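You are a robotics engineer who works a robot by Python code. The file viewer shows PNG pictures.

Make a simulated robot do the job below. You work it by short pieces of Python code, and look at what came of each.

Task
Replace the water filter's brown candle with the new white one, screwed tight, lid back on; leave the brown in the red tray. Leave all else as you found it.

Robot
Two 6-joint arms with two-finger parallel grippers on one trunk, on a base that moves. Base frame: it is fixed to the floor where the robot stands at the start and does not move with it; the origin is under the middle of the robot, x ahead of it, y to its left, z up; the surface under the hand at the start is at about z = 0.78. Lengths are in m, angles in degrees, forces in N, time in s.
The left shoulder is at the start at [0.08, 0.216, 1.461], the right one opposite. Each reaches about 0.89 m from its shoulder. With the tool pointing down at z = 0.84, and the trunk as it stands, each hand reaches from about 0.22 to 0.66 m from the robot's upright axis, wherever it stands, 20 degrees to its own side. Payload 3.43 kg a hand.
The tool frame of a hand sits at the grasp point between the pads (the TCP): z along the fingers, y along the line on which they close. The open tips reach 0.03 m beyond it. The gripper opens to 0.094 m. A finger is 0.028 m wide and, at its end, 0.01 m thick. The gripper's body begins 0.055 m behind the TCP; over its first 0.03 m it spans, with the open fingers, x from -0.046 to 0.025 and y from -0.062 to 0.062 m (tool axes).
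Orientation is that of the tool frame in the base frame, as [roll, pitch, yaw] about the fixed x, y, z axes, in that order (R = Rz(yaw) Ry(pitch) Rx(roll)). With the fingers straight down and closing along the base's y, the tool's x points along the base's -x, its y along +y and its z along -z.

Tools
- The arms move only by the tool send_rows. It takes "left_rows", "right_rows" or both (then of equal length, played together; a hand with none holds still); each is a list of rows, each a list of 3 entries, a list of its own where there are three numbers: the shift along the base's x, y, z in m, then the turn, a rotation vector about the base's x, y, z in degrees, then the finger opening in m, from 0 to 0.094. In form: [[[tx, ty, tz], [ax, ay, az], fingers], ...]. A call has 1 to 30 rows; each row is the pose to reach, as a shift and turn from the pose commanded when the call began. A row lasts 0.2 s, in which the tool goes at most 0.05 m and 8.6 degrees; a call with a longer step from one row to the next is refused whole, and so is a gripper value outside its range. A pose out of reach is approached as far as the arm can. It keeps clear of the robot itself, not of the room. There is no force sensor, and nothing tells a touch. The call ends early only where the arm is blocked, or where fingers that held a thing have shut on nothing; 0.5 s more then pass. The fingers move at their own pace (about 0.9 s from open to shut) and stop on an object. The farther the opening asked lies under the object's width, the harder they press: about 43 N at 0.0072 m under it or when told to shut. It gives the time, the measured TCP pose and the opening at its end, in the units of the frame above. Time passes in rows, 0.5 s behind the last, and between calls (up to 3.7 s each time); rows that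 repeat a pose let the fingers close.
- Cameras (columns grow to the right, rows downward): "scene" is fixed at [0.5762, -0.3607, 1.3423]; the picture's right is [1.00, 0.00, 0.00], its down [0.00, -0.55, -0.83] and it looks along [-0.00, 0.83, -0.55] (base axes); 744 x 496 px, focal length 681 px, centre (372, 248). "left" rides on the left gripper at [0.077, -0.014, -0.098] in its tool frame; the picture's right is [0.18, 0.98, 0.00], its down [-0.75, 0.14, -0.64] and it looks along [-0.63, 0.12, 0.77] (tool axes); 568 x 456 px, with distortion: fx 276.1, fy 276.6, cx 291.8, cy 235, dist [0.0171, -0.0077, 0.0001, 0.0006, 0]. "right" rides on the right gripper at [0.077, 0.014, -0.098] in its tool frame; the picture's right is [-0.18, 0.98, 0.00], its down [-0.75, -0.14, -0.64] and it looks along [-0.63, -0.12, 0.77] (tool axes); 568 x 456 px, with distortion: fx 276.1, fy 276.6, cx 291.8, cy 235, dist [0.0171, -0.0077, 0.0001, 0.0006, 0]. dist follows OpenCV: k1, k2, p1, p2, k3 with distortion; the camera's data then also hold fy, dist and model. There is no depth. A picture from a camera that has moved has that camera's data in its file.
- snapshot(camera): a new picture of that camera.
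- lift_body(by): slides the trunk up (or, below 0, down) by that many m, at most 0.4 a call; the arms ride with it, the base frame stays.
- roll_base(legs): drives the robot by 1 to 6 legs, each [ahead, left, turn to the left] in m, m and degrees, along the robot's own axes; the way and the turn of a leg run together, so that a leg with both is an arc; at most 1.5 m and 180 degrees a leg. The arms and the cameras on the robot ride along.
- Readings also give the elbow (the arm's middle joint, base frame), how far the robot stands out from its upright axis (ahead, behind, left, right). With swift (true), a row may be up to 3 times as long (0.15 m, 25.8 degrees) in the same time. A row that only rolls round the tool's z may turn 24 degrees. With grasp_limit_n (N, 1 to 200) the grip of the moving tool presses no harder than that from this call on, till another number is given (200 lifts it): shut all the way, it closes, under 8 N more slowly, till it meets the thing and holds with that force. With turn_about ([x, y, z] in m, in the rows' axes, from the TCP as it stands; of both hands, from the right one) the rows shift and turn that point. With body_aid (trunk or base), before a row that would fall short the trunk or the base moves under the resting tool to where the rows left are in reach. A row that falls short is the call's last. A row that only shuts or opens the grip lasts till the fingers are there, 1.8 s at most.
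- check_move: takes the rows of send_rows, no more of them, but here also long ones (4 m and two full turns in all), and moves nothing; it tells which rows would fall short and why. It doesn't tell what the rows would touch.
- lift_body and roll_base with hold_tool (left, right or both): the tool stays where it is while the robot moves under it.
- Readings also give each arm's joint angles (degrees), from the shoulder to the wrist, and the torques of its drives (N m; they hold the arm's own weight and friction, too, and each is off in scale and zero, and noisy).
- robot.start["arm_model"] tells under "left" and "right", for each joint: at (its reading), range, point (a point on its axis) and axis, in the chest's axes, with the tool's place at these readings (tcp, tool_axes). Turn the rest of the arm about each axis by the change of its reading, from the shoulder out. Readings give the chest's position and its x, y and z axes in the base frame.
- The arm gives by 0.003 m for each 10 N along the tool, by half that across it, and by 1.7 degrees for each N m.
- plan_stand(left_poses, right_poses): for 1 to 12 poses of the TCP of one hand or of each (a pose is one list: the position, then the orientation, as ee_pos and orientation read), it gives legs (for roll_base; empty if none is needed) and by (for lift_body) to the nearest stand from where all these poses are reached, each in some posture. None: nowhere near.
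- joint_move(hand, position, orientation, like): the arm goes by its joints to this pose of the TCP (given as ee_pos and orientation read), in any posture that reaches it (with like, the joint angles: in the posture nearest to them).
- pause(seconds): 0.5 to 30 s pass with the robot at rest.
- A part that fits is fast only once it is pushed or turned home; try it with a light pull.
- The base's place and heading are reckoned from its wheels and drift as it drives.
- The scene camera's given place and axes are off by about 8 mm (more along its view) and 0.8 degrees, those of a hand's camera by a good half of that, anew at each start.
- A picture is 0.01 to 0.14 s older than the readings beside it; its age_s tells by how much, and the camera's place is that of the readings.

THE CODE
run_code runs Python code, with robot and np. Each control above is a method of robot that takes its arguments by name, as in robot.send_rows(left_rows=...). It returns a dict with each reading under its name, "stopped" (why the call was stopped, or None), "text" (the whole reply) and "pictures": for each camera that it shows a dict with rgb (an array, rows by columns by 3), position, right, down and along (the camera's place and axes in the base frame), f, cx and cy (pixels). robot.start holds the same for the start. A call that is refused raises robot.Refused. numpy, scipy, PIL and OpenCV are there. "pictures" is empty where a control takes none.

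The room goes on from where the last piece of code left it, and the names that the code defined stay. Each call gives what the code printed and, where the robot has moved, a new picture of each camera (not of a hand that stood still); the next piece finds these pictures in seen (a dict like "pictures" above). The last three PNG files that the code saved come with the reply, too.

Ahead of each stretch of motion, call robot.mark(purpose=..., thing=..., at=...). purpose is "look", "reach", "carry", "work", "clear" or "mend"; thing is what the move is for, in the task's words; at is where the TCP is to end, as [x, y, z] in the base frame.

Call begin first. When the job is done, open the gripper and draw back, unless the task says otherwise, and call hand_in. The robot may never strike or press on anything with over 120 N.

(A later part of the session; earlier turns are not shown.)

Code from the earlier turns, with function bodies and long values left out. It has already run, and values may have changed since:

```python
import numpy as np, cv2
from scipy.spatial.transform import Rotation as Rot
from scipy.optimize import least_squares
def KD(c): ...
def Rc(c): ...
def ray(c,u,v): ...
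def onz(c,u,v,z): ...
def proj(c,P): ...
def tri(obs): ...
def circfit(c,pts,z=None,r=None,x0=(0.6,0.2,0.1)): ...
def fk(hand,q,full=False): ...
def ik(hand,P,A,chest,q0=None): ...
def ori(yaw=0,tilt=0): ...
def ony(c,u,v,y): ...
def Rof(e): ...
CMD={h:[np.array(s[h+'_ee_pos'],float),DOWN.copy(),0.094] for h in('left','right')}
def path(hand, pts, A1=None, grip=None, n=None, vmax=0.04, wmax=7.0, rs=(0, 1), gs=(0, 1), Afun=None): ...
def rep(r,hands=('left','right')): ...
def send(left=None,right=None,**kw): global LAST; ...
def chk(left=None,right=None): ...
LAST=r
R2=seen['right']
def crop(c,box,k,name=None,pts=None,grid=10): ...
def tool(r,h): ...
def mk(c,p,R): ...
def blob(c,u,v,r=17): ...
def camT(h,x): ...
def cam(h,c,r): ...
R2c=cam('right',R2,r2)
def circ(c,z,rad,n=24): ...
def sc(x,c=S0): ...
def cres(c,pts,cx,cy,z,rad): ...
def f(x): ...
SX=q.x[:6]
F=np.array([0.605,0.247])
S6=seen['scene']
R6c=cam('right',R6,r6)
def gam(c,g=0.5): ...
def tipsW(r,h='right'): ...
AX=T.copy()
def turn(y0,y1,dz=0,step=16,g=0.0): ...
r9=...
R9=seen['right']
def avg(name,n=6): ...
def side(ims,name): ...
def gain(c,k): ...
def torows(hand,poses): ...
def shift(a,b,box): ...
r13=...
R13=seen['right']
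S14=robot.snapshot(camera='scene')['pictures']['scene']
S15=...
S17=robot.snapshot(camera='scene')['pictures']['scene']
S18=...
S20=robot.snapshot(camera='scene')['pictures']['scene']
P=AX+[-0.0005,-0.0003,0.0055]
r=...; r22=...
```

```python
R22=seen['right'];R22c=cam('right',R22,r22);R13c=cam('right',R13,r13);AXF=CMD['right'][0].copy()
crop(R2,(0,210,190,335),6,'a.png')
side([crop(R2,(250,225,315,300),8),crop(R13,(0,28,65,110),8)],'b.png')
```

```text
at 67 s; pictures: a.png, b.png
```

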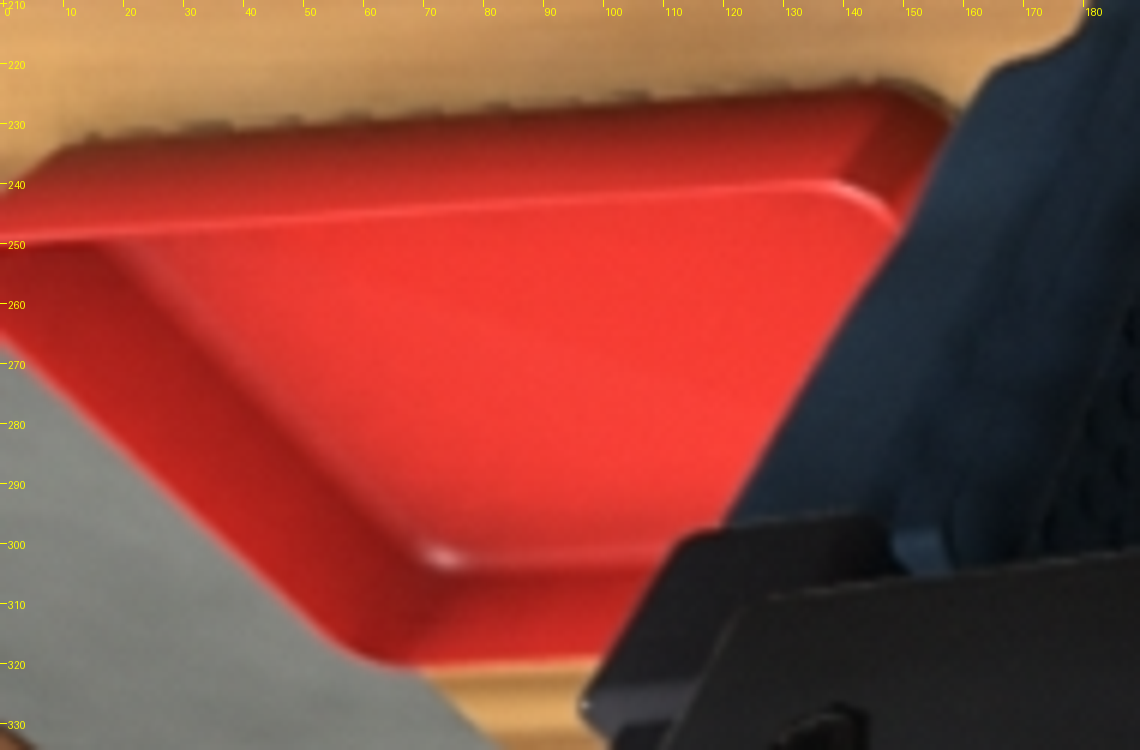

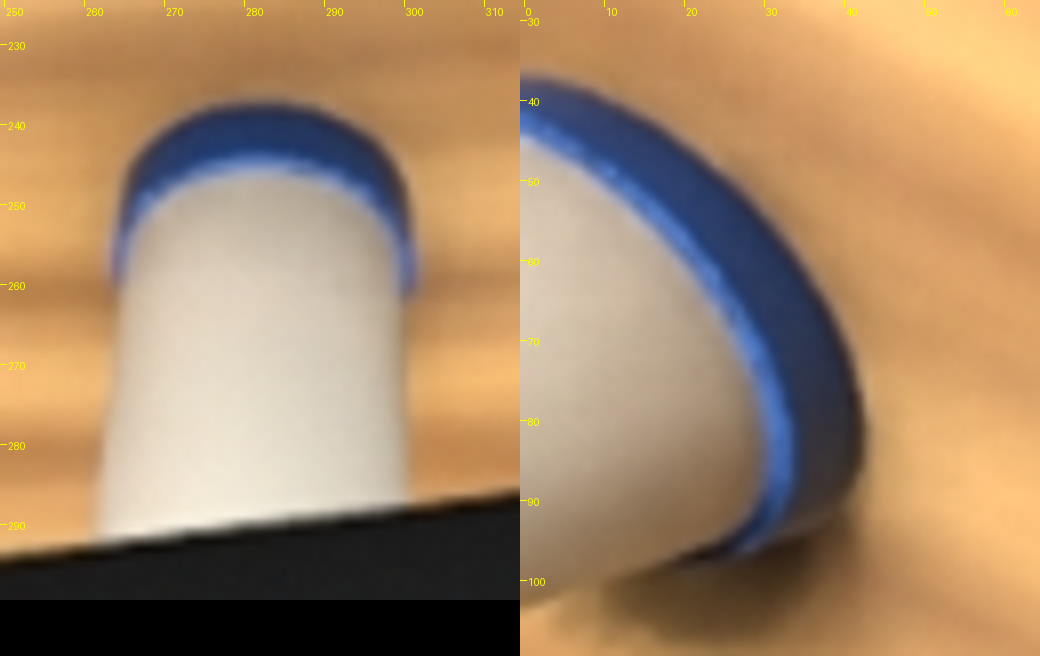

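```python
c2=[(265,247),(268,242),(274,238.3),(282,237),(290,238.7),(296,242.5),(300,248)]
c13=[(0,37),(10,39.5),(20,45),(30,53.5),(38,65),(42,76),(42.5,85)]
c6=[(443.7,177),(447,170),(455,162.5),(463,158.7),(471,158.3)]
t6=[(480,208),(487,201.5),(497,197.5),(507,196.7),(514,199.5),(516.2,205),(512,213.5),(502,220.7),(490,223.3),(481,221)]
def f(x):
    wx,wy,zb,rb,zt=x
    return np.r_[cres(R2c,c2,wx,wy,zb,rb),cres(R13c,c13,wx,wy,zb,rb),cres(R6c,c6,wx,wy,zb,rb),cres(R6c,t6,wx,wy,zt,0.0202)]*1000
q=least_squares(f,[0.66,-0.045,0.79,0.024,0.89]);print(q.x,q.fun.round(1));W=q.x
for z in (W[2],):
    print('floor',[onz(R2c,u,v,z) for u,v in[(10,233),(150,224),(72,303)]],[onz(R6c,u,v,z) for u,v in[(542,211),(562,272),(461,248)]])
for z in (0.81,0.82,0.83):
    print('rim',[onz(R2c,u,v,z) for u,v in[(0,249),(142,242),(62,320)]],[onz(R6c,u,v,z) for u,v in[(559,222),(474,257),(532,299),(567,287)]])
# brown candle length in the hand (R9)
R9c=cam('right',R9,r9);P,A=tool(r9,'right')
for z in (0.905,0.91,0.915,0.92,0.925): print(z,proj(R9c,circ([0.5835,0.2107],z,W[3],72))[:,1].min())
```

```text
[ 0.6713 -0.0553  0.7908  0.024   0.8892] [ 0.2  0.6  0.9  0.8  0.3 -0.1  0.5 -1.1 -1.  -0.7 -0.1  0.   0.4  1.3
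 -0.1 -1.2 -1.2 -0.1  0.6  2.5  2.   0.3 -0.4  0.1  0.9  1.5  1.5  0.5
  0.9]
floor [array([ 0.576 , -0.3911,  0.7908]), array([ 0.5957, -0.2083,  0.7908]), array([ 0.7204, -0.4132,  0.7908])] [array([ 0.7346, -0.2207,  0.7908]), array([ 0.715 , -0.4149,  0.7908]), array([ 0.6031, -0.2067,  0.7908])]
rim [array([ 0.5852, -0.3969,  0.81  ]), array([ 0.6073, -0.217 ,  0.81  ]), array([ 0.736 , -0.4299,  0.81  ])] [array([ 0.7421, -0.2406,  0.81  ]), array([ 0.6113, -0.2218,  0.81  ]), array([ 0.6434, -0.4313,  0.81  ]), array([ 0.7054, -0.4386,  0.81  ])]
rim [array([ 0.5787, -0.3811,  0.82  ]), array([ 0.6   , -0.2083,  0.82  ]), array([ 0.7237, -0.4129,  0.82  ])] [array([ 0.7392, -0.2268,  0.82  ]), array([ 0.612 , -0.2085,  0.82  ]), array([ 0.6432, -0.4123,  0.82  ]), array([ 0.7036, -0.4194,  0.82  ])]
rim [array([ 0.5723, -0.3654,  0.83  ]), array([ 0.5927, -0.1996,  0.83  ]), array([ 0.7114, -0.3958,  0.83  ])] [array([ 0.7363, -0.213 ,  0.83  ]), array([ 0.6127, -0.1952,  0.83  ]), array([ 0.643 , -0.3933,  0.83  ]), array([ 0.7017, -0.4001,  0.83  ])]
0.905 103.931833774637
0.91 106.04245064752197
0.915 108.24340407442477
0.92 110.54062122495719
0.925 112.94056000963299
at 67 s; pictures: none, as the robot has not moved
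```

```python
T=AXF.copy();T[2]=1.135
pr=path('right',[T],n=8)
t=chk(right=pr)
if 'every row' in t:
    robot.mark(purpose="carry",thing="brown candle",at=[0.645,-0.28,0.882])
    r=send(right=pr);r23=r
```

```text
every row is in reach
t 68.8 stopped None chest [0.0001, 0.0974, 1.4603]
right [0.5846, 0.2106, 1.134] [-179.9, 0.2, -125.0] open 0.0452 | cmd [0.5833 0.2111 1.135 ] 
  q [-33.2, 48.3, 0.0, 65.3, -0.1, -113.4, -21.9] tau [-0.77, 22.28, 0.91, 7.31, -0.14, -0.07, 0.15]
at 69 s; pictures: scene, right
```

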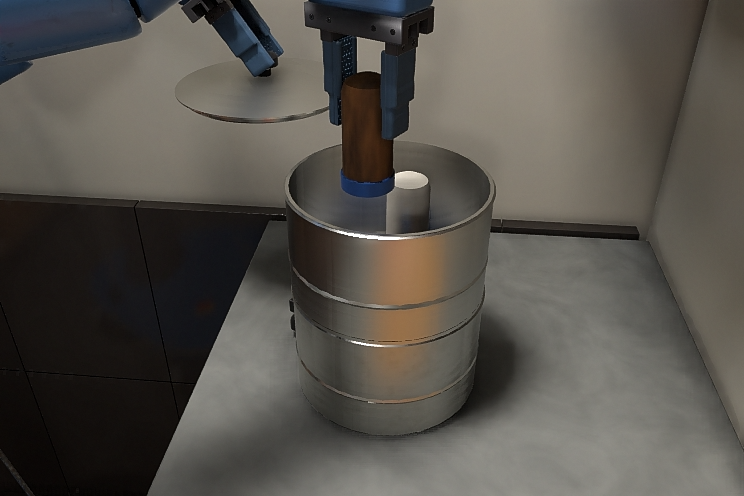

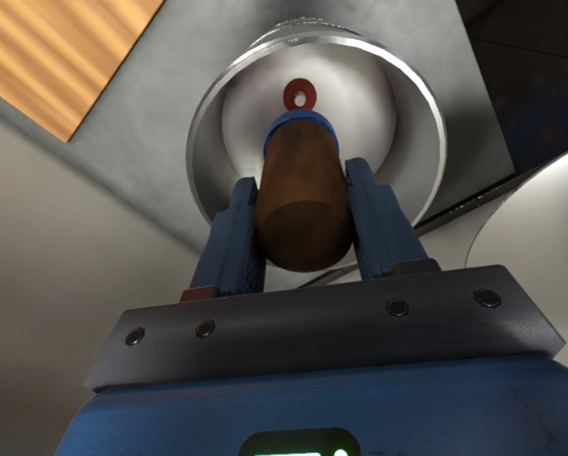

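```python
R23=avg('right',4);S23=avg('scene',3);R23c=cam('right',R23,r23);S23c=sc(SX,S23)
P,A=tool(r23,'right')
a=crop(R23,(255,65,345,160),10,None,np.r_[proj(R23c,circ(P,0.917,0.018)),proj(R23c,circ(P,P[2]-0.087,0.024))])
b=crop(S23,(320,60,420,205),6,None,np.r_[proj(S23c,circ(P,P[2]-0.087,0.024)),proj(S23c,circ(P,P[2]+0.011,0.0202))])
side([a,b],'a.png')
SH=np.array([0.08,-0.1185])
def lean(p,psi,chz,lim=-112.5):
    az=np.arctan2(p[1]-SH[1],p[0]-SH[0]);axis=np.array([np.sin(az),-np.cos(az),0])
    for t in np.arange(0,25,0.5):
        A=Rot.from_rotvec(axis*np.radians(t)).as_matrix()@ori(psi)
        q,e=ik('right',p,A,np.array([0,0.0973,chz]),[-np.degrees(az),45,0,55,0,-100,np.degrees(az)-psi])
        if (e<0.3 and q[5]>=lim) or q[5]>-100: return A,t,q,e
    return A,t,q,e
pr=path('right',[[0.625,0.10,1.145],[0.655,-0.24,1.12],[0.648,-0.275,0.975]],ori(75),vmax=0.046)
for p,A,g in pr: print(p,round(np.linalg.norm(p[:2]-F),3),lean(p,65,1.4603)[1:])
```

```text
[0.5851 0.2062 1.1354] 0.045 (np.float64(3.0), array([ -32.7,   46.3,    0. ,   69.3,   -0. , -112.5,  -32.3]), 0.0)
[0.5903 0.1914 1.1366] 0.057 (np.float64(5.0), array([ -31.2,   44.5,    0. ,   72.9,   -0. , -112.3,  -33.8]), 0.0)
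[0.5983 0.1665 1.138 ] 0.081 (np.float64(7.0), array([ -28.8,   42.4,    0. ,   77. ,   -0. , -112.4,  -36.2]), 0.0)
[0.608  0.1311 1.1392] 0.116 (np.float64(9.0), array([ -25.3,   40.1,    0. ,   81.3,   -0. , -112.5,  -39.7]), 0.0)
[0.6178 0.088  1.1394] 0.16 (np.float64(11.0), array([ -21. ,   37.8,    0. ,   85.5,   -0. , -112.4,  -44. ]), 0.0)
[0.6258 0.0442 1.1386] 0.204 (np.float64(12.0), array([ -16.6,   36.3,    0. ,   88.1,   -0. , -112.4,  -48.4]), 0.0)
[0.6323 0.0002 1.1368] 0.248 (np.float64(12.5), array([ -12.1,   35.2,    0. ,   89.7,   -0. , -112.4,  -52.9]), 0.0)
[ 0.6375 -0.044   1.1343] 0.293 (np.float64(12.5), array([  -7.6,   34.7,    0. ,   90.2,   -0. , -112.3,  -57.4]), 0.0)
[ 0.6416 -0.0882  1.1307] 0.337 (np.float64(11.5), array([  -3.1,   34.9,    0. ,   89.1,   -0. , -112.5,  -61.9]), 0.0)
[ 0.6451 -0.1318  1.1224] 0.381 (np.float64(9.5), array([   1.4,   35.9,    0. ,   86. ,   -0. , -112.3,  -66.4]), 0.0)
[ 0.6479 -0.1734  1.107 ] 0.423 (np.float64(4.5), array([   5.5,   38.6,    0. ,   78.4,   -0. , -112.5,  -70.5]), 0.0)
[ 0.6497 -0.2109  1.0832] 0.46 (np.float64(0.0), array([   9.2,   41.2,    0. ,   69.1,   -0. , -110.4,  -74.2]), 0.0)
[ 0.6502 -0.2411  1.0511] 0.49 (np.float64(0.0), array([  12.1,   41.3,    0. ,   63.2,   -0. , -104.5,  -77.2]), 0.0)
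[ 0.6497 -0.2597  1.0195] 0.509 (np.float64(0.0), array([ 13.9,  41.5,   0. ,  57.2,  -0. , -98.6, -78.9]), 0.0)
[ 0.6489 -0.2693  0.9951] 0.518 (np.float64(0.0), array([ 14.9,  41.9,   0. ,  52. ,  -0. , -93.9, -79.9]), 0.0)
[ 0.6482 -0.2737  0.9801] 0.523 (np.float64(0.0), array([ 15.3,  42.3,   0. ,  48.6,  -0. , -90.9, -80.3]), 0.0)
[ 0.648 -0.275  0.975] 0.524 (np.float64(0.0), array([ 15.4,  42.5,   0. ,  47.3,  -0. , -89.8, -80.4]), 0.0)
at 69 s; pictures: a.png
```

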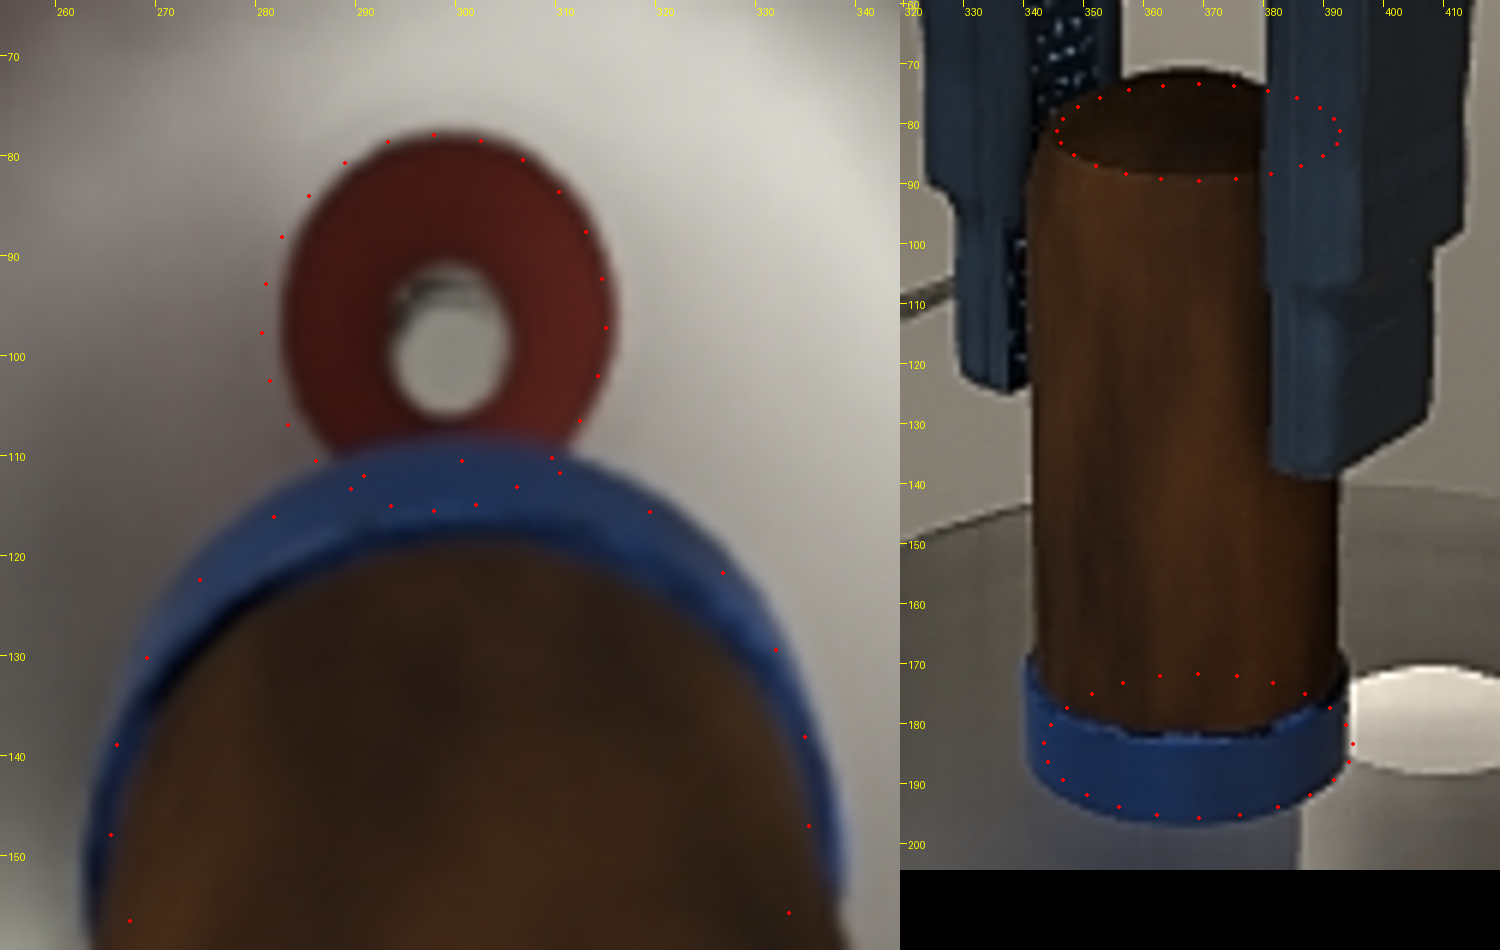

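```python
TR=np.array([0.652,-0.285])
pr=path('right',[[0.675,0.085,1.14],[0.70,-0.20,1.10],[TR[0],TR[1],0.975]],ori(70),vmax=0.046)
q0=None
for p,A,g in pr:
    q0,e=ik('right',p,A,np.array(r23['chest position']),q0);print(p,round(np.linalg.norm(p[:2]-F),3),q0,e)
t=chk(right=pr)
if 'every row' in t:
    robot.mark(purpose="carry",thing="brown candle",at=[0.652,-0.285,0.882])
    r=send(right=pr);r24=r
```

```text
[0.5864 0.2068 1.1352] 0.044 [ -32.7   48.5    0.    65.    -0.  -113.4  -22.5] 0.0
[0.5955 0.1937 1.1356] 0.054 [ -31.2   48.6    0.    64.7   -0.  -113.3  -24.4] 0.0
[0.6099 0.1715 1.136 ] 0.076 [ -28.7   48.9    0.    64.2   -0.  -113.1  -27.6] 0.0
[0.6284 0.1393 1.1358] 0.11 [ -25.1   49.3    0.    63.4   -0.  -112.7  -32.1] 0.0
[0.6478 0.0989 1.1346] 0.154 [ -20.9   49.6    0.    62.6   -0.  -112.2  -37.5] 0.0
[0.6638 0.0569 1.1322] 0.199 [ -16.7   49.8    0.    61.7   -0.  -111.6  -42.9] 0.0
[0.6761 0.0136 1.1285] 0.244 [ -12.5   49.8    0.    61.    -0.  -110.9  -48.3] 0.0
[ 0.6844 -0.0304  1.1236] 0.289 [  -8.3   49.6    0.    60.5   -0.  -110.2  -53.7] 0.0
[ 0.6888 -0.0748  1.1171] 0.333 [  -4.1   49.2    0.    60.1   -0.  -109.3  -59. ] 0.0
[ 0.6901 -0.1184  1.1058] 0.375 [   0.    48.7    0.    59.1   -0.  -107.8  -64.3] 0.0
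[ 0.688  -0.1599  1.0884] 0.415 [   3.9   47.9    0.    57.5   -0.  -105.4  -69.4] 0.0
[ 0.6827 -0.1982  1.0653] 0.452 [   7.6   46.9    0.    55.2   -0.  -102.1  -74.2] 0.0
[ 0.6743 -0.2322  1.0374] 0.484 [ 10.9  45.8   0.   52.2  -0.  -98.1 -78.6] 0.0
[ 0.6655 -0.2572  1.0114] 0.508 [ 13.3  45.    0.   49.1  -0.  -94.1 -82.1] 0.0
[ 0.6582 -0.2732  0.9915] 0.523 [ 15.   44.6   0.   46.4  -0.  -91.  -84.4] 0.0
[ 0.6536 -0.2821  0.9792] 0.531 [ 15.9  44.4   0.   44.5  -0.  -88.9 -85.8] 0.0
[ 0.652 -0.285  0.975] 0.534 [ 16.3  44.3   0.   43.8  -0.  -88.2 -86.3] 0.0
every row is in reach
t 72.8 stopped None chest [-0.0001, 0.097, 1.4603]
right [0.6516, -0.2862, 0.9758] [-179.8, -0.3, -110.3] open 0.0452 | cmd [ 0.652 -0.285  0.975] 
  q [16.0, 44.1, 0.0, 44.6, -0.3, -88.4, -85.8] tau [-0.32, 21.27, 0.78, 7.44, -0.17, 0.05, 0.16]
at 73 s; pictures: scene, right
```

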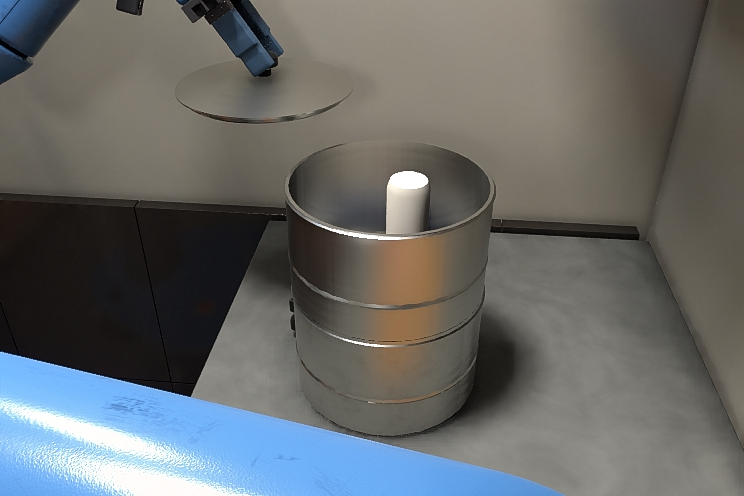

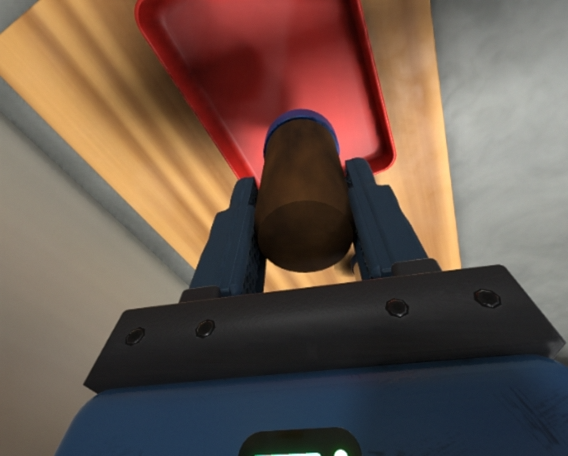

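```python
R24=seen['right']
robot.mark(purpose="carry",thing="brown candle",at=[0.652,-0.285,0.882])
def lift(by):
    global LAST
    r=robot.lift_body(by=by);LAST=r
    for h in CMD: CMD[h][0]=CMD[h][0]+[0,0,by]
    rep(r);return r
r25=lift(-0.07)
R25=robot.snapshot(camera='right')['pictures']['right']
if abs(r25['right_ee_pos'][2]-0.905)<0.003:
    T=CMD['right'][0].copy();T[2]=0.8805
    r=send(right=path('right',[T],n=4)+[[T,ori(70),0.0]]);r26=r
```

```text
t 74.2 stopped None chest [0.0009, 0.0968, 1.3911]
left [0.4523, 0.4349, 1.0428] [-179.8, 34.8, 171.9] open 0.0332 | cmd [0.45  0.435 1.04 ] 
  q [28.8, -1.3, 0.0, 133.0, 20.7, -101.8, -27.1] tau [-0.77, 8.13, 0.46, 6.51, 0.42, 0.9, -0.13]
right [0.6516, -0.2857, 0.9055] [-179.9, -0.3, -110.3] open 0.0452 | cmd [ 0.652 -0.285  0.905] 
  q [16.0, 44.1, 0.0, 44.4, -0.2, -88.4, -85.8] tau [-0.31, 21.72, 0.69, 7.49, -0.17, 0.06, -0.02]
t 75.4 stopped None chest [-0.0017, 0.0957, 1.3905]
right [0.6511, -0.2861, 0.8833] [-179.8, 0.0, -110.4] open 0.0452 | cmd [ 0.652  -0.285   0.8805] 
  q [16.1, 45.7, 0.0, 37.0, -0.1, -82.5, -85.9] tau [0.43, 19.75, 0.69, 6.3, 0.1, 0.15, 0.0]
at 75 s; pictures: scene, right, left
```

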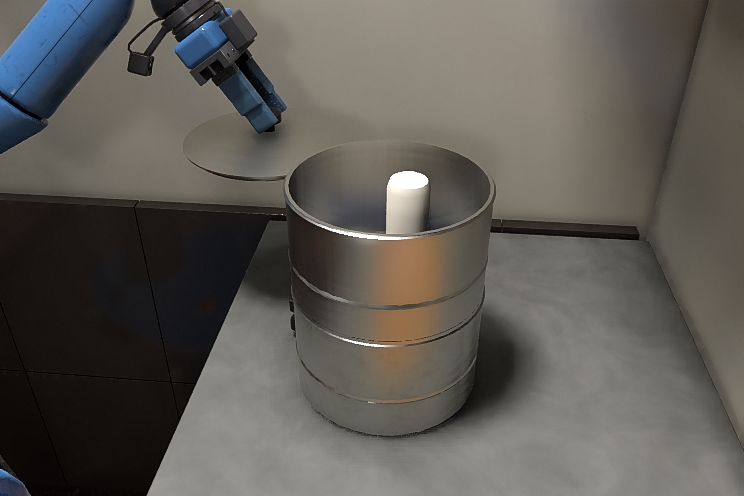

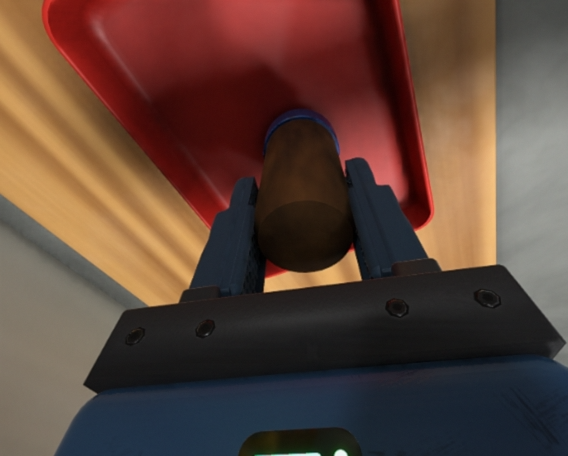

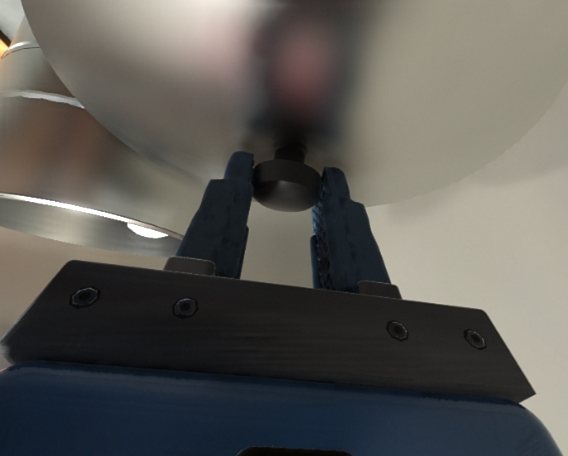

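```python
robot.mark(purpose="clear",thing="brown candle",at=[0.652,-0.285,0.94])
P=CMD['right'][0]+[0,0,0.0015]
r=send(right=[[P,ori(70),0.072]])
if r['right_opening']<0.06: r=send(right=[[P,ori(70),0.072]])
if r['right_opening']>0.06:
    pr=path('right',[P+[0,0,0.05],[P[0],P[1]+0.01,0.975],[0.671,-0.075,0.965],[0.671,-0.055,0.94]],ori(115),rs=(0.15,1),vmax=0.045,wmax=8)
    for p,A,g in pr: print(p)
    t=chk(right=pr)
    if 'every row' in t:
        robot.mark(purpose="reach",thing="new white candle",at=[0.671,-0.055,0.88])
        r=send(right=pr);r27=r
```

```text
t 76.2 stopped None chest [0.0011, 0.0957, 1.3907]
right [0.6514, -0.2843, 0.8823] [-179.9, 0.0, -110.3] open 0.072 | cmd [ 0.652 -0.285  0.882] 
  q [16.0, 45.6, 0.0, 37.3, -0.1, -82.7, -85.8] tau [-0.17, 20.44, 0.91, 6.9, -0.06, 0.06, 0.1]
[ 0.652  -0.285   0.8902]
[ 0.652  -0.2843  0.915 ]
[ 0.652  -0.2799  0.9538]
[ 0.655  -0.2439  0.9694]
[ 0.6589 -0.2029  0.9709]
[ 0.6627 -0.1619  0.9692]
[ 0.6664 -0.1211  0.965 ]
[ 0.6695 -0.083   0.9565]
[ 0.6709 -0.0609  0.9457]
[ 0.671 -0.055  0.94 ]
every row is in reach
t 78.5 stopped None chest [0.0009, 0.0959, 1.3908]
right [0.6692, -0.0562, 0.9412] [-180.0, -0.1, -65.3] open 0.072 | cmd [ 0.671 -0.055  0.94 ] 
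  q [-6.3, 42.8, 0.0, 53.2, -0.2, -95.8, -108.5] tau [0.23, 20.1, 1.32, 7.04, -0.08, 0.13, 0.17]
at 78 s; pictures: scene, right
```

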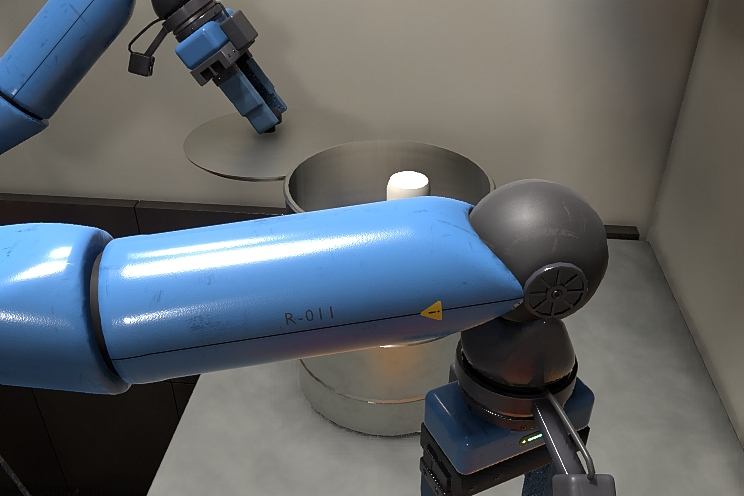

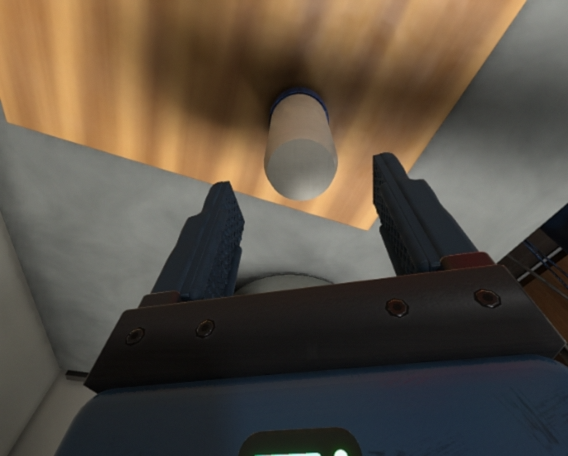

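```python
R27=avg('right',4);R27c=cam('right',R27,r27);P,A=tool(r27,'right')
crop(R27,(245,75,355,210),8,'a.png',np.r_[proj(R27c,circ(P,0.791,0.025)),proj(R27c,circ(P,0.891,0.0202))])
```

```text
at 78 s; pictures: a.png
```

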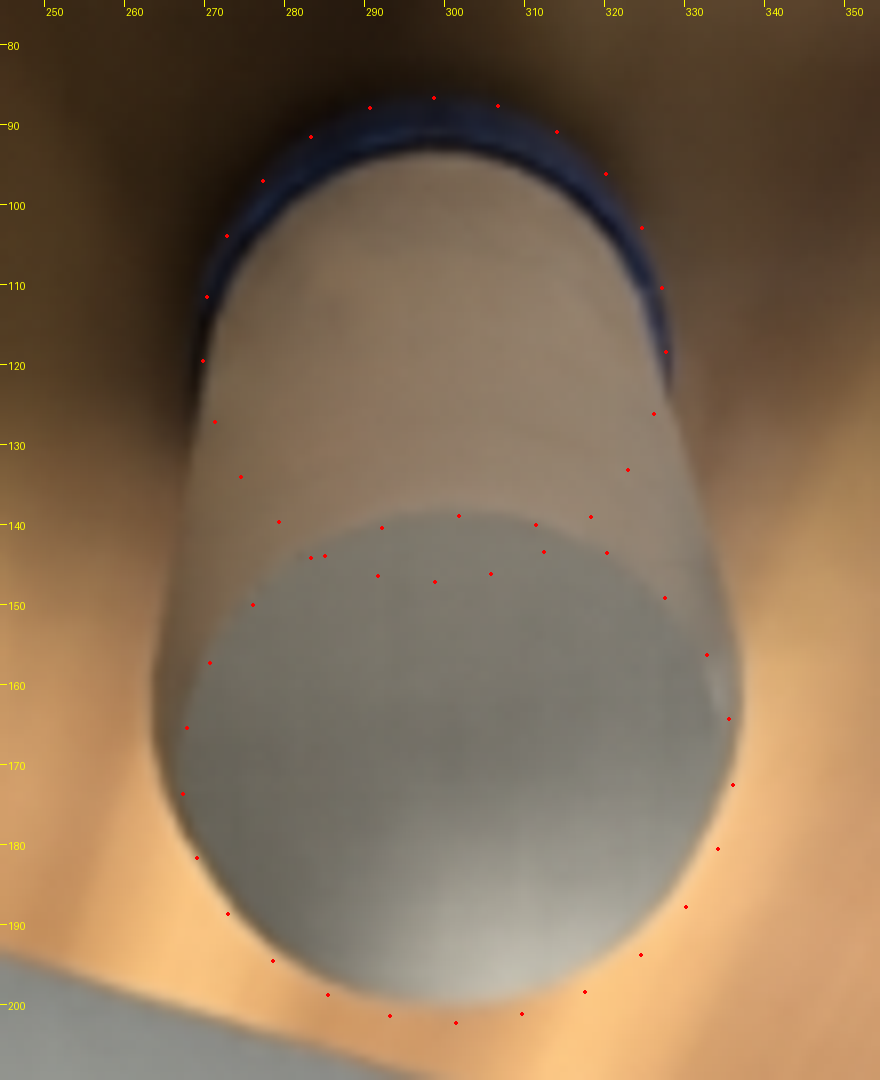

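```python
T=CMD['right'][0]+[0.0003,-0.0003,0];T[2]=0.878
robot.mark(purpose="reach",thing="new white candle",at=[0.671,-0.056,0.879])
r=send(right=path('right',[T],grip=0.058,n=5));r28=r
R28=avg('right',3);R28c=cam('right',R28,r28);P,A=tool(r28,'right')
crop(R28,(240,95,370,285),6,'a.png',np.r_[proj(R28c,circ(P,0.791,0.025)),proj(R28c,circ(P,0.891,0.0198))])
```

```text
t 80.1 stopped None chest [0.001, 0.0959, 1.3908]
right [0.6724, -0.0555, 0.8787] [179.8, -0.1, -64.9] open 0.0569 | cmd [ 0.6713 -0.0553  0.878 ] 
  q [-6.3, 46.2, 0.0, 35.6, -0.2, -81.9, -108.9] tau [-0.03, 20.38, 0.68, 7.0, -0.18, -0.01, 0.0]
at 80 s; pictures: scene, right, a.png
```

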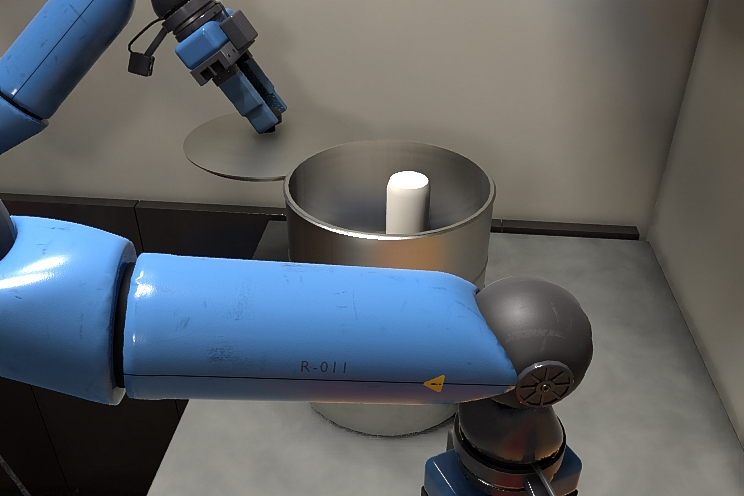

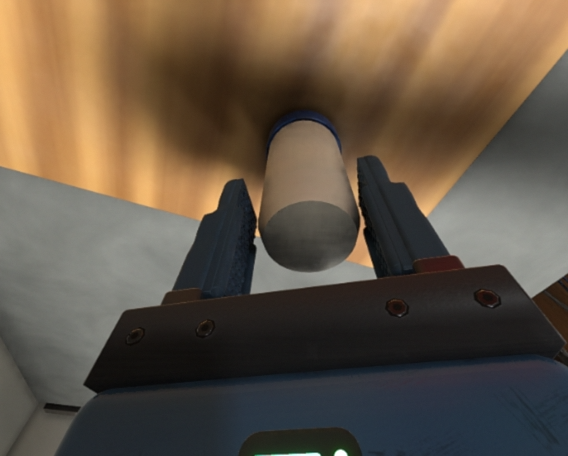

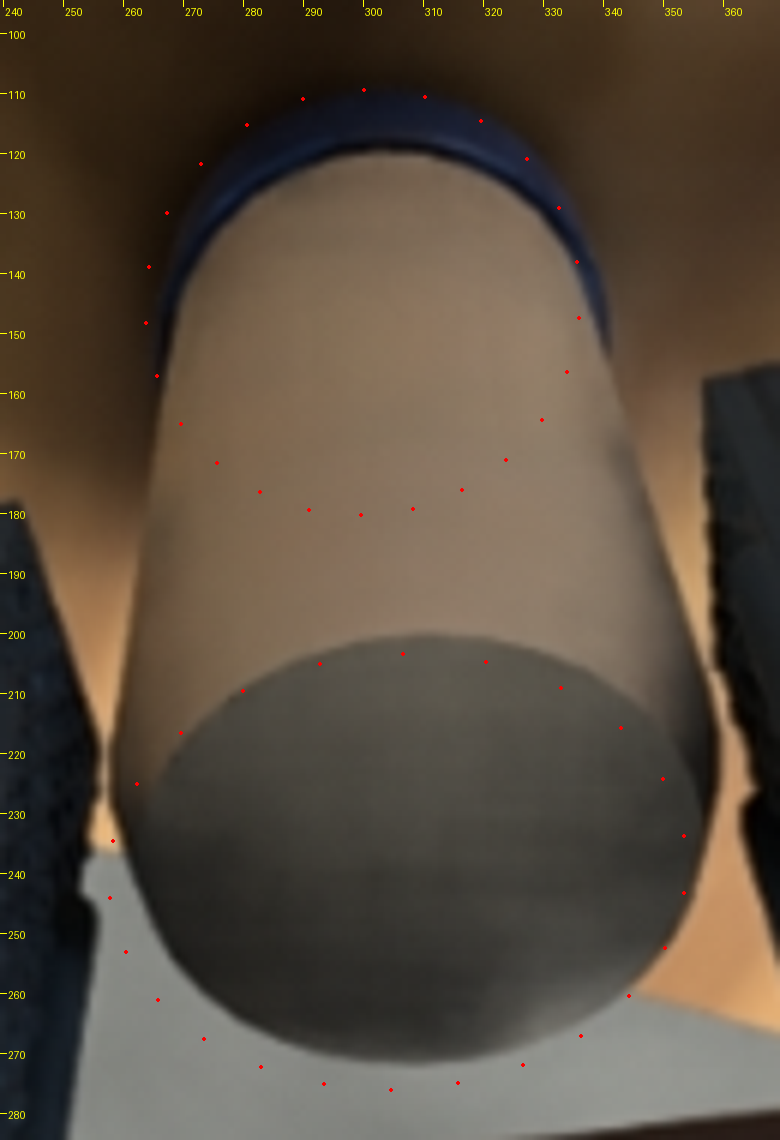

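```python
T=CMD['right'][0]+[-0.0014,-0.0006,0]
robot.mark(purpose="reach",thing="new white candle",at=[0.671,-0.056,0.879])
r=send(right=[[T,ori(115),0.053],[T,ori(115),0.0]]);r29=r
R29=robot.snapshot(camera='right')['pictures']['right']
if 0.043<r['right_opening']<0.047:
    robot.mark(purpose="carry",thing="new white candle",at=[0.584,0.211,1.012])
    r30=lift(0.07)
    pr=path('right',[[0.685,-0.05,1.125],[0.665,0.10,1.142],[AXF[0],AXF[1],1.135]],ori(198),vmax=0.045,wmax=8.2)
    q0=r30['right_joint angles']
    for p,A,g in pr:
        q0,e=ik('right',p,A,np.array(r30['chest position']),q0);print(p,round(np.linalg.norm(p[:2]-F),3),q0,e)
    t=chk(right=pr)
    ok=all(p[2]>1.131 for p,A,g in pr if np.linalg.norm(p[:2]-F)<0.16)
    if 'every row' in t and ok:
        r=send(right=pr);r31=r
```

```text
t 81.1 stopped None chest [0.0012, 0.0958, 1.3907]
right [0.6713, -0.056, 0.8794] [179.8, -0.2, -65.0] open 0.045 | cmd [ 0.6699 -0.0559  0.878 ] 
  q [-6.3, 45.7, 0.0, 36.6, -0.2, -82.3, -108.8] tau [-0.14, 21.52, 1.21, 6.77, -0.16, 0.13, 0.02]
t 82.5 stopped None chest [0.0007, 0.0961, 1.4607]
left [0.4525, 0.4355, 1.1127] [-179.9, 35.0, 171.8] open 0.0332 | cmd [0.45  0.435 1.11 ] 
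  q [28.8, -1.3, 0.0, 132.9, 20.6, -101.7, -27.1] tau [-0.77, 9.09, 0.51, 6.92, 0.48, 0.73, -0.04]
right [0.6698, -0.056, 0.9482] [179.9, -0.2, -65.0] open 0.045 | cmd [ 0.6699 -0.0559  0.948 ] 
  q [-6.2, 45.5, 0.0, 36.8, -0.2, -82.4, -108.9] tau [0.1, 21.21, 0.99, 7.93, -0.09, -0.09, 0.11]
[ 0.6704 -0.0557  0.9538] 0.31 [  -6.2   44.8    0.    38.9   -0.   -83.8 -110. ] 0.0
[ 0.6718 -0.0548  0.9712] 0.309 [  -6.2   44.2    0.    43.2   -0.   -87.5 -113.3] 0.0
[ 0.6741 -0.0523  1.0002] 0.307 [  -6.5   44.     0.    48.9   -0.   -92.9 -118.7] 0.0
[ 0.6767 -0.0462  1.0389] 0.302 [  -7.    44.8    0.    54.4   -0.   -99.2 -125.8] 0.0
[ 0.6786 -0.0348  1.078 ] 0.291 [  -8.1   46.3    0.    58.5   -0.  -104.8 -132.6] 0.0
[ 0.6788 -0.0141  1.1129] 0.271 [ -10.    48.4    0.    60.8   -0.  -109.3 -138.6] 0.0
[0.6756 0.0205 1.1328] 0.237 [ -13.2   50.2    0.    61.    -0.  -111.2 -143.3] 0.0
[0.667  0.0602 1.1365] 0.197 [ -17.    50.8    0.    60.5   -0.  -111.3 -147.4] 0.0
[0.6522 0.0982 1.138 ] 0.156 [ -20.8   50.6    0.    61.2   -0.  -111.8 -151.5] 0.0
[0.6336 0.1344 1.1381] 0.116 [ -24.7   49.9    0.    62.5   -0.  -112.5 -155.6] 0.0
[0.6132 0.168  1.1372] 0.079 [ -28.4   49.2    0.    63.7   -0.  -113.  -159.5] 0.0
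[0.5969 0.1922 1.1361] 0.055 [ -31.1   48.8    0.    64.4   -0.  -113.2 -162.4] 0.0
[0.5867 0.2064 1.1353] 0.045 [ -32.8   48.5    0.    64.8   -0.  -113.3 -164.1] 0.0
[0.5833 0.2111 1.135 ] 0.042 [ -33.3   48.4    0.    64.9   -0.  -113.3 -164.7] 0.0
every row is in reach
t 85.7 stopped None chest [0.001, 0.0965, 1.4607]
right [0.5837, 0.212, 1.1346] [179.9, 0.3, 17.9] open 0.045 | cmd [0.5833 0.2111 1.135 ] 
  q [-33.4, 48.7, 0.0, 64.4, 0.0, -113.5, -164.7] tau [-0.45, 22.0, 0.62, 7.89, -0.08, -0.01, 0.11]
at 86 s; pictures: scene, right, left
```

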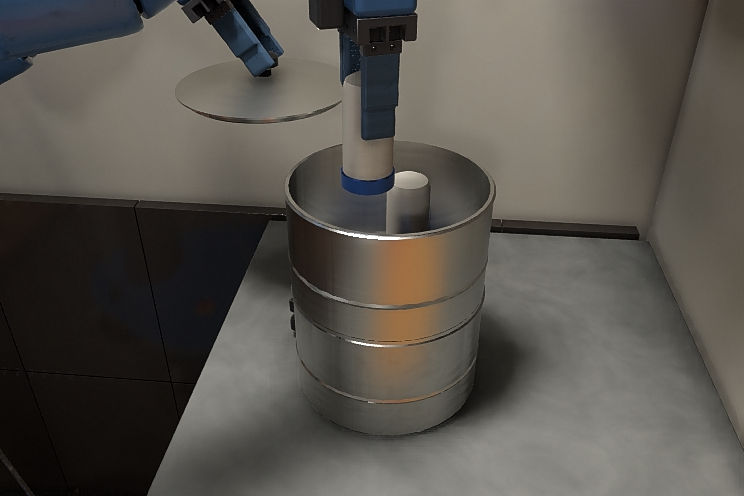

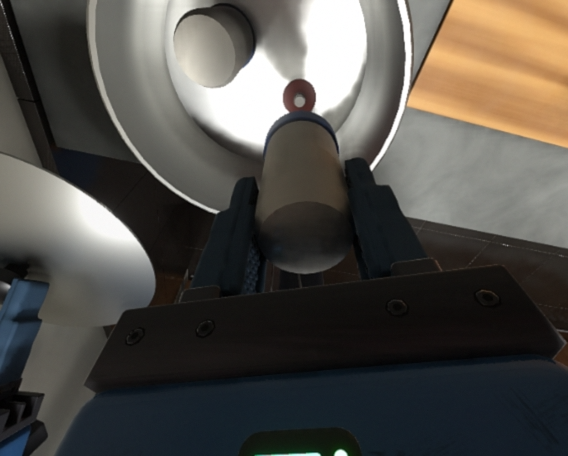

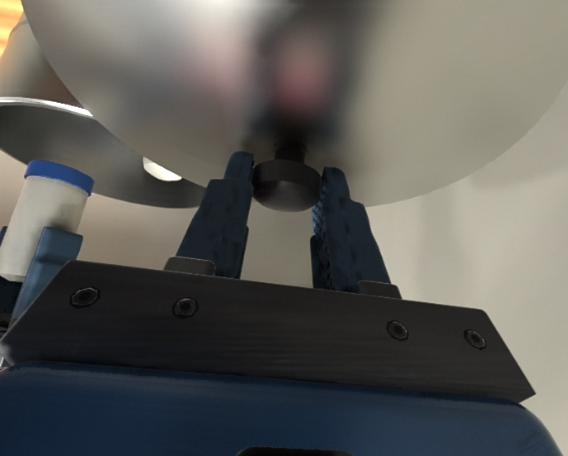

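```python
R31=avg('right',4);S31=avg('scene',3);R31c=cam('right',R31,r31);S31c=sc(SX,S31);L31=seen['left']
P,A=tool(r31,'right')
a=crop(R31,(255,65,345,160),10,None,np.r_[proj(R31c,circ(P,0.917,0.018)),proj(R31c,circ(P,P[2]-0.087,0.024))])
b=crop(S31,(320,60,420,205),6,None,np.r_[proj(S31c,circ(P,P[2]-0.087,0.024)),proj(S31c,circ(P,P[2]+0.011,0.0202))])
side([a,b],'a.png')
side([crop(gain(c,k),(245,100,365,280),4) for c,k in((R23,1.8),(R29,1.8),(R31,1.8))],'b.png')
side([crop(gain(c,1.5),(335,160,400,205),10) for c in(S23,S31)],'c.png')
```

```text
at 86 s; pictures: a.png, b.png, c.png
```

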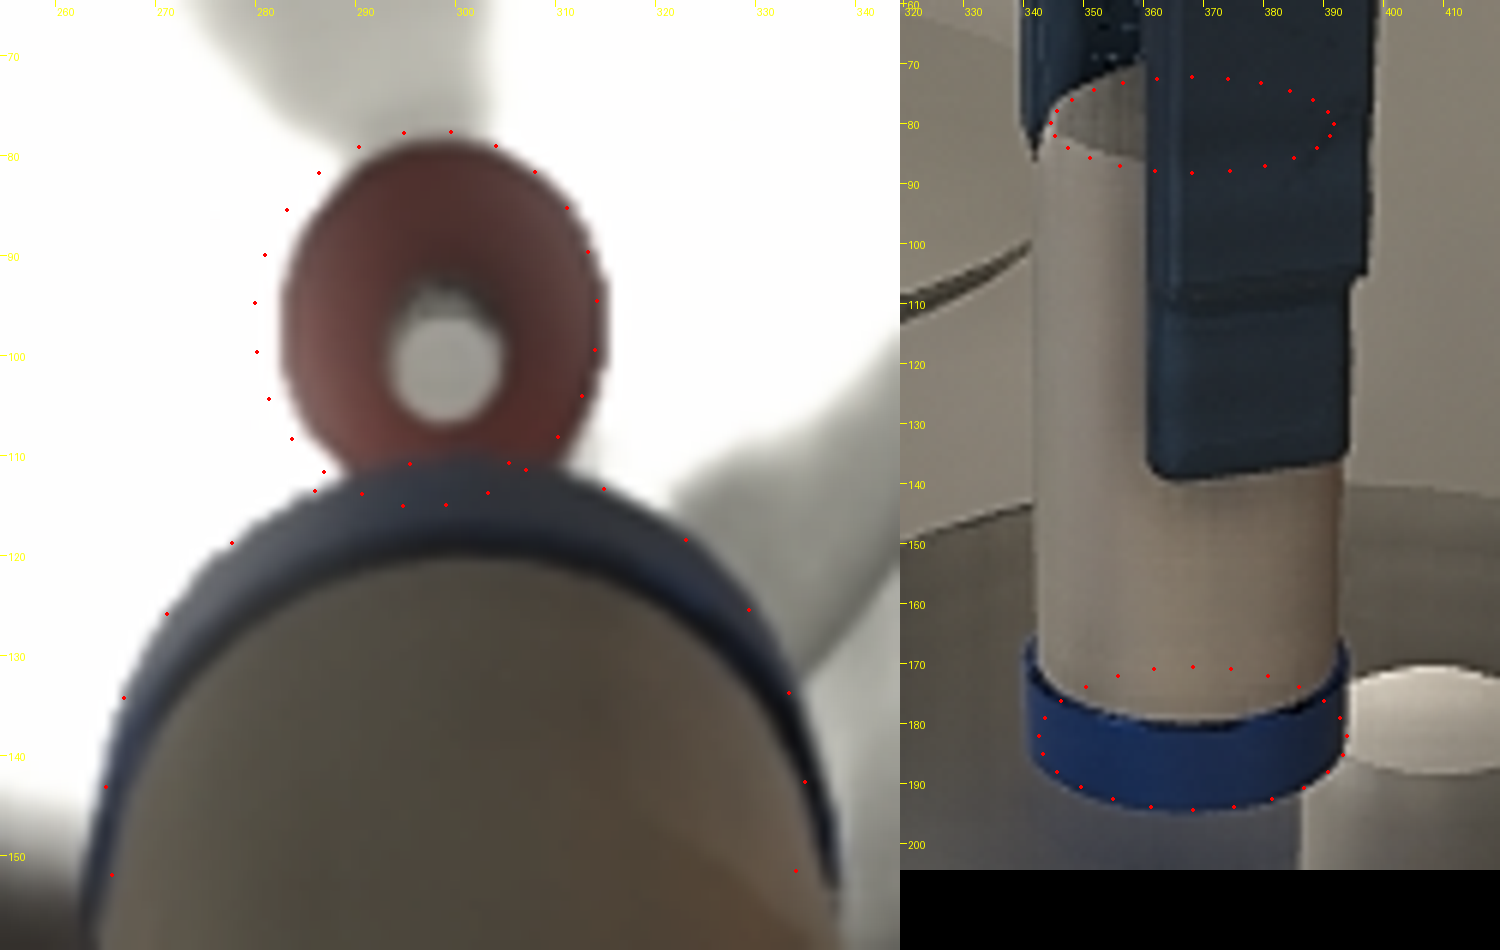

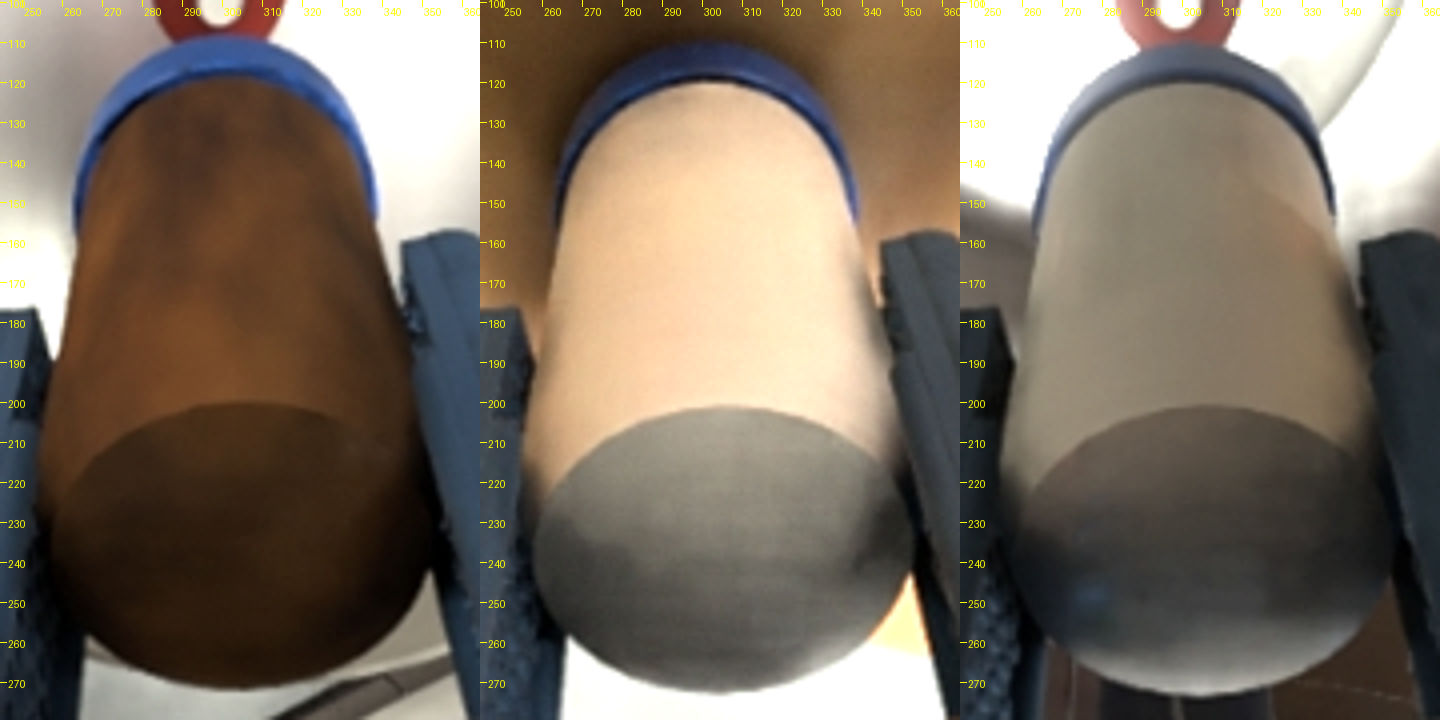

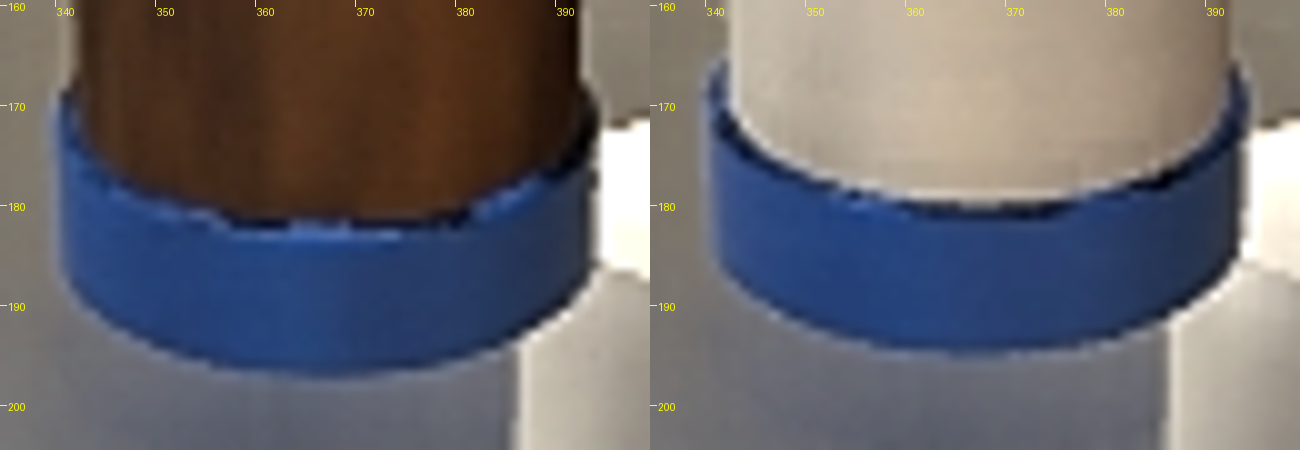

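```python
IX=np.array([0.5838,0.2107,1.0065])
robot.mark(purpose="carry",thing="new white candle",at=[0.584,0.211,1.008])
pr=path('right',[IX+[0,0,0.06],IX],n=10)
r=send(right=pr+[pr[-1]]);r32=r
S32=robot.snapshot(camera='scene')['pictures']['scene'];R32=robot.snapshot(camera='right')['pictures']['right']
print('rim',shift(S31,S32,(440,160,505,240)))
side([crop(gain(c,k),(330,185,410,245),6) for c,k in((S17,2.5),(S20,2.5),(S32,1.5))],'b.png')
side([crop(gain(c,k),(245,100,365,280),4) for c,k in((R31,1.8),(R32,2.5))],'a.png')
```

```text
t 88.0 stopped None chest [-0.0021, 0.0969, 1.4614]
right [0.5839, 0.2105, 1.011] [-180.0, 0.3, 17.8] open 0.0449 | cmd [0.5838 0.2107 1.0065] 
  q [-33.2, 45.9, 0.0, 47.2, 0.1, -93.4, -164.8] tau [0.23, 19.51, 0.54, 6.06, -0.26, 0.54, 0.12]
rim (array([ 1.3873, -0.2457], dtype=float32), 0.951)
at 88 s; pictures: scene, right, b.png, a.png
```

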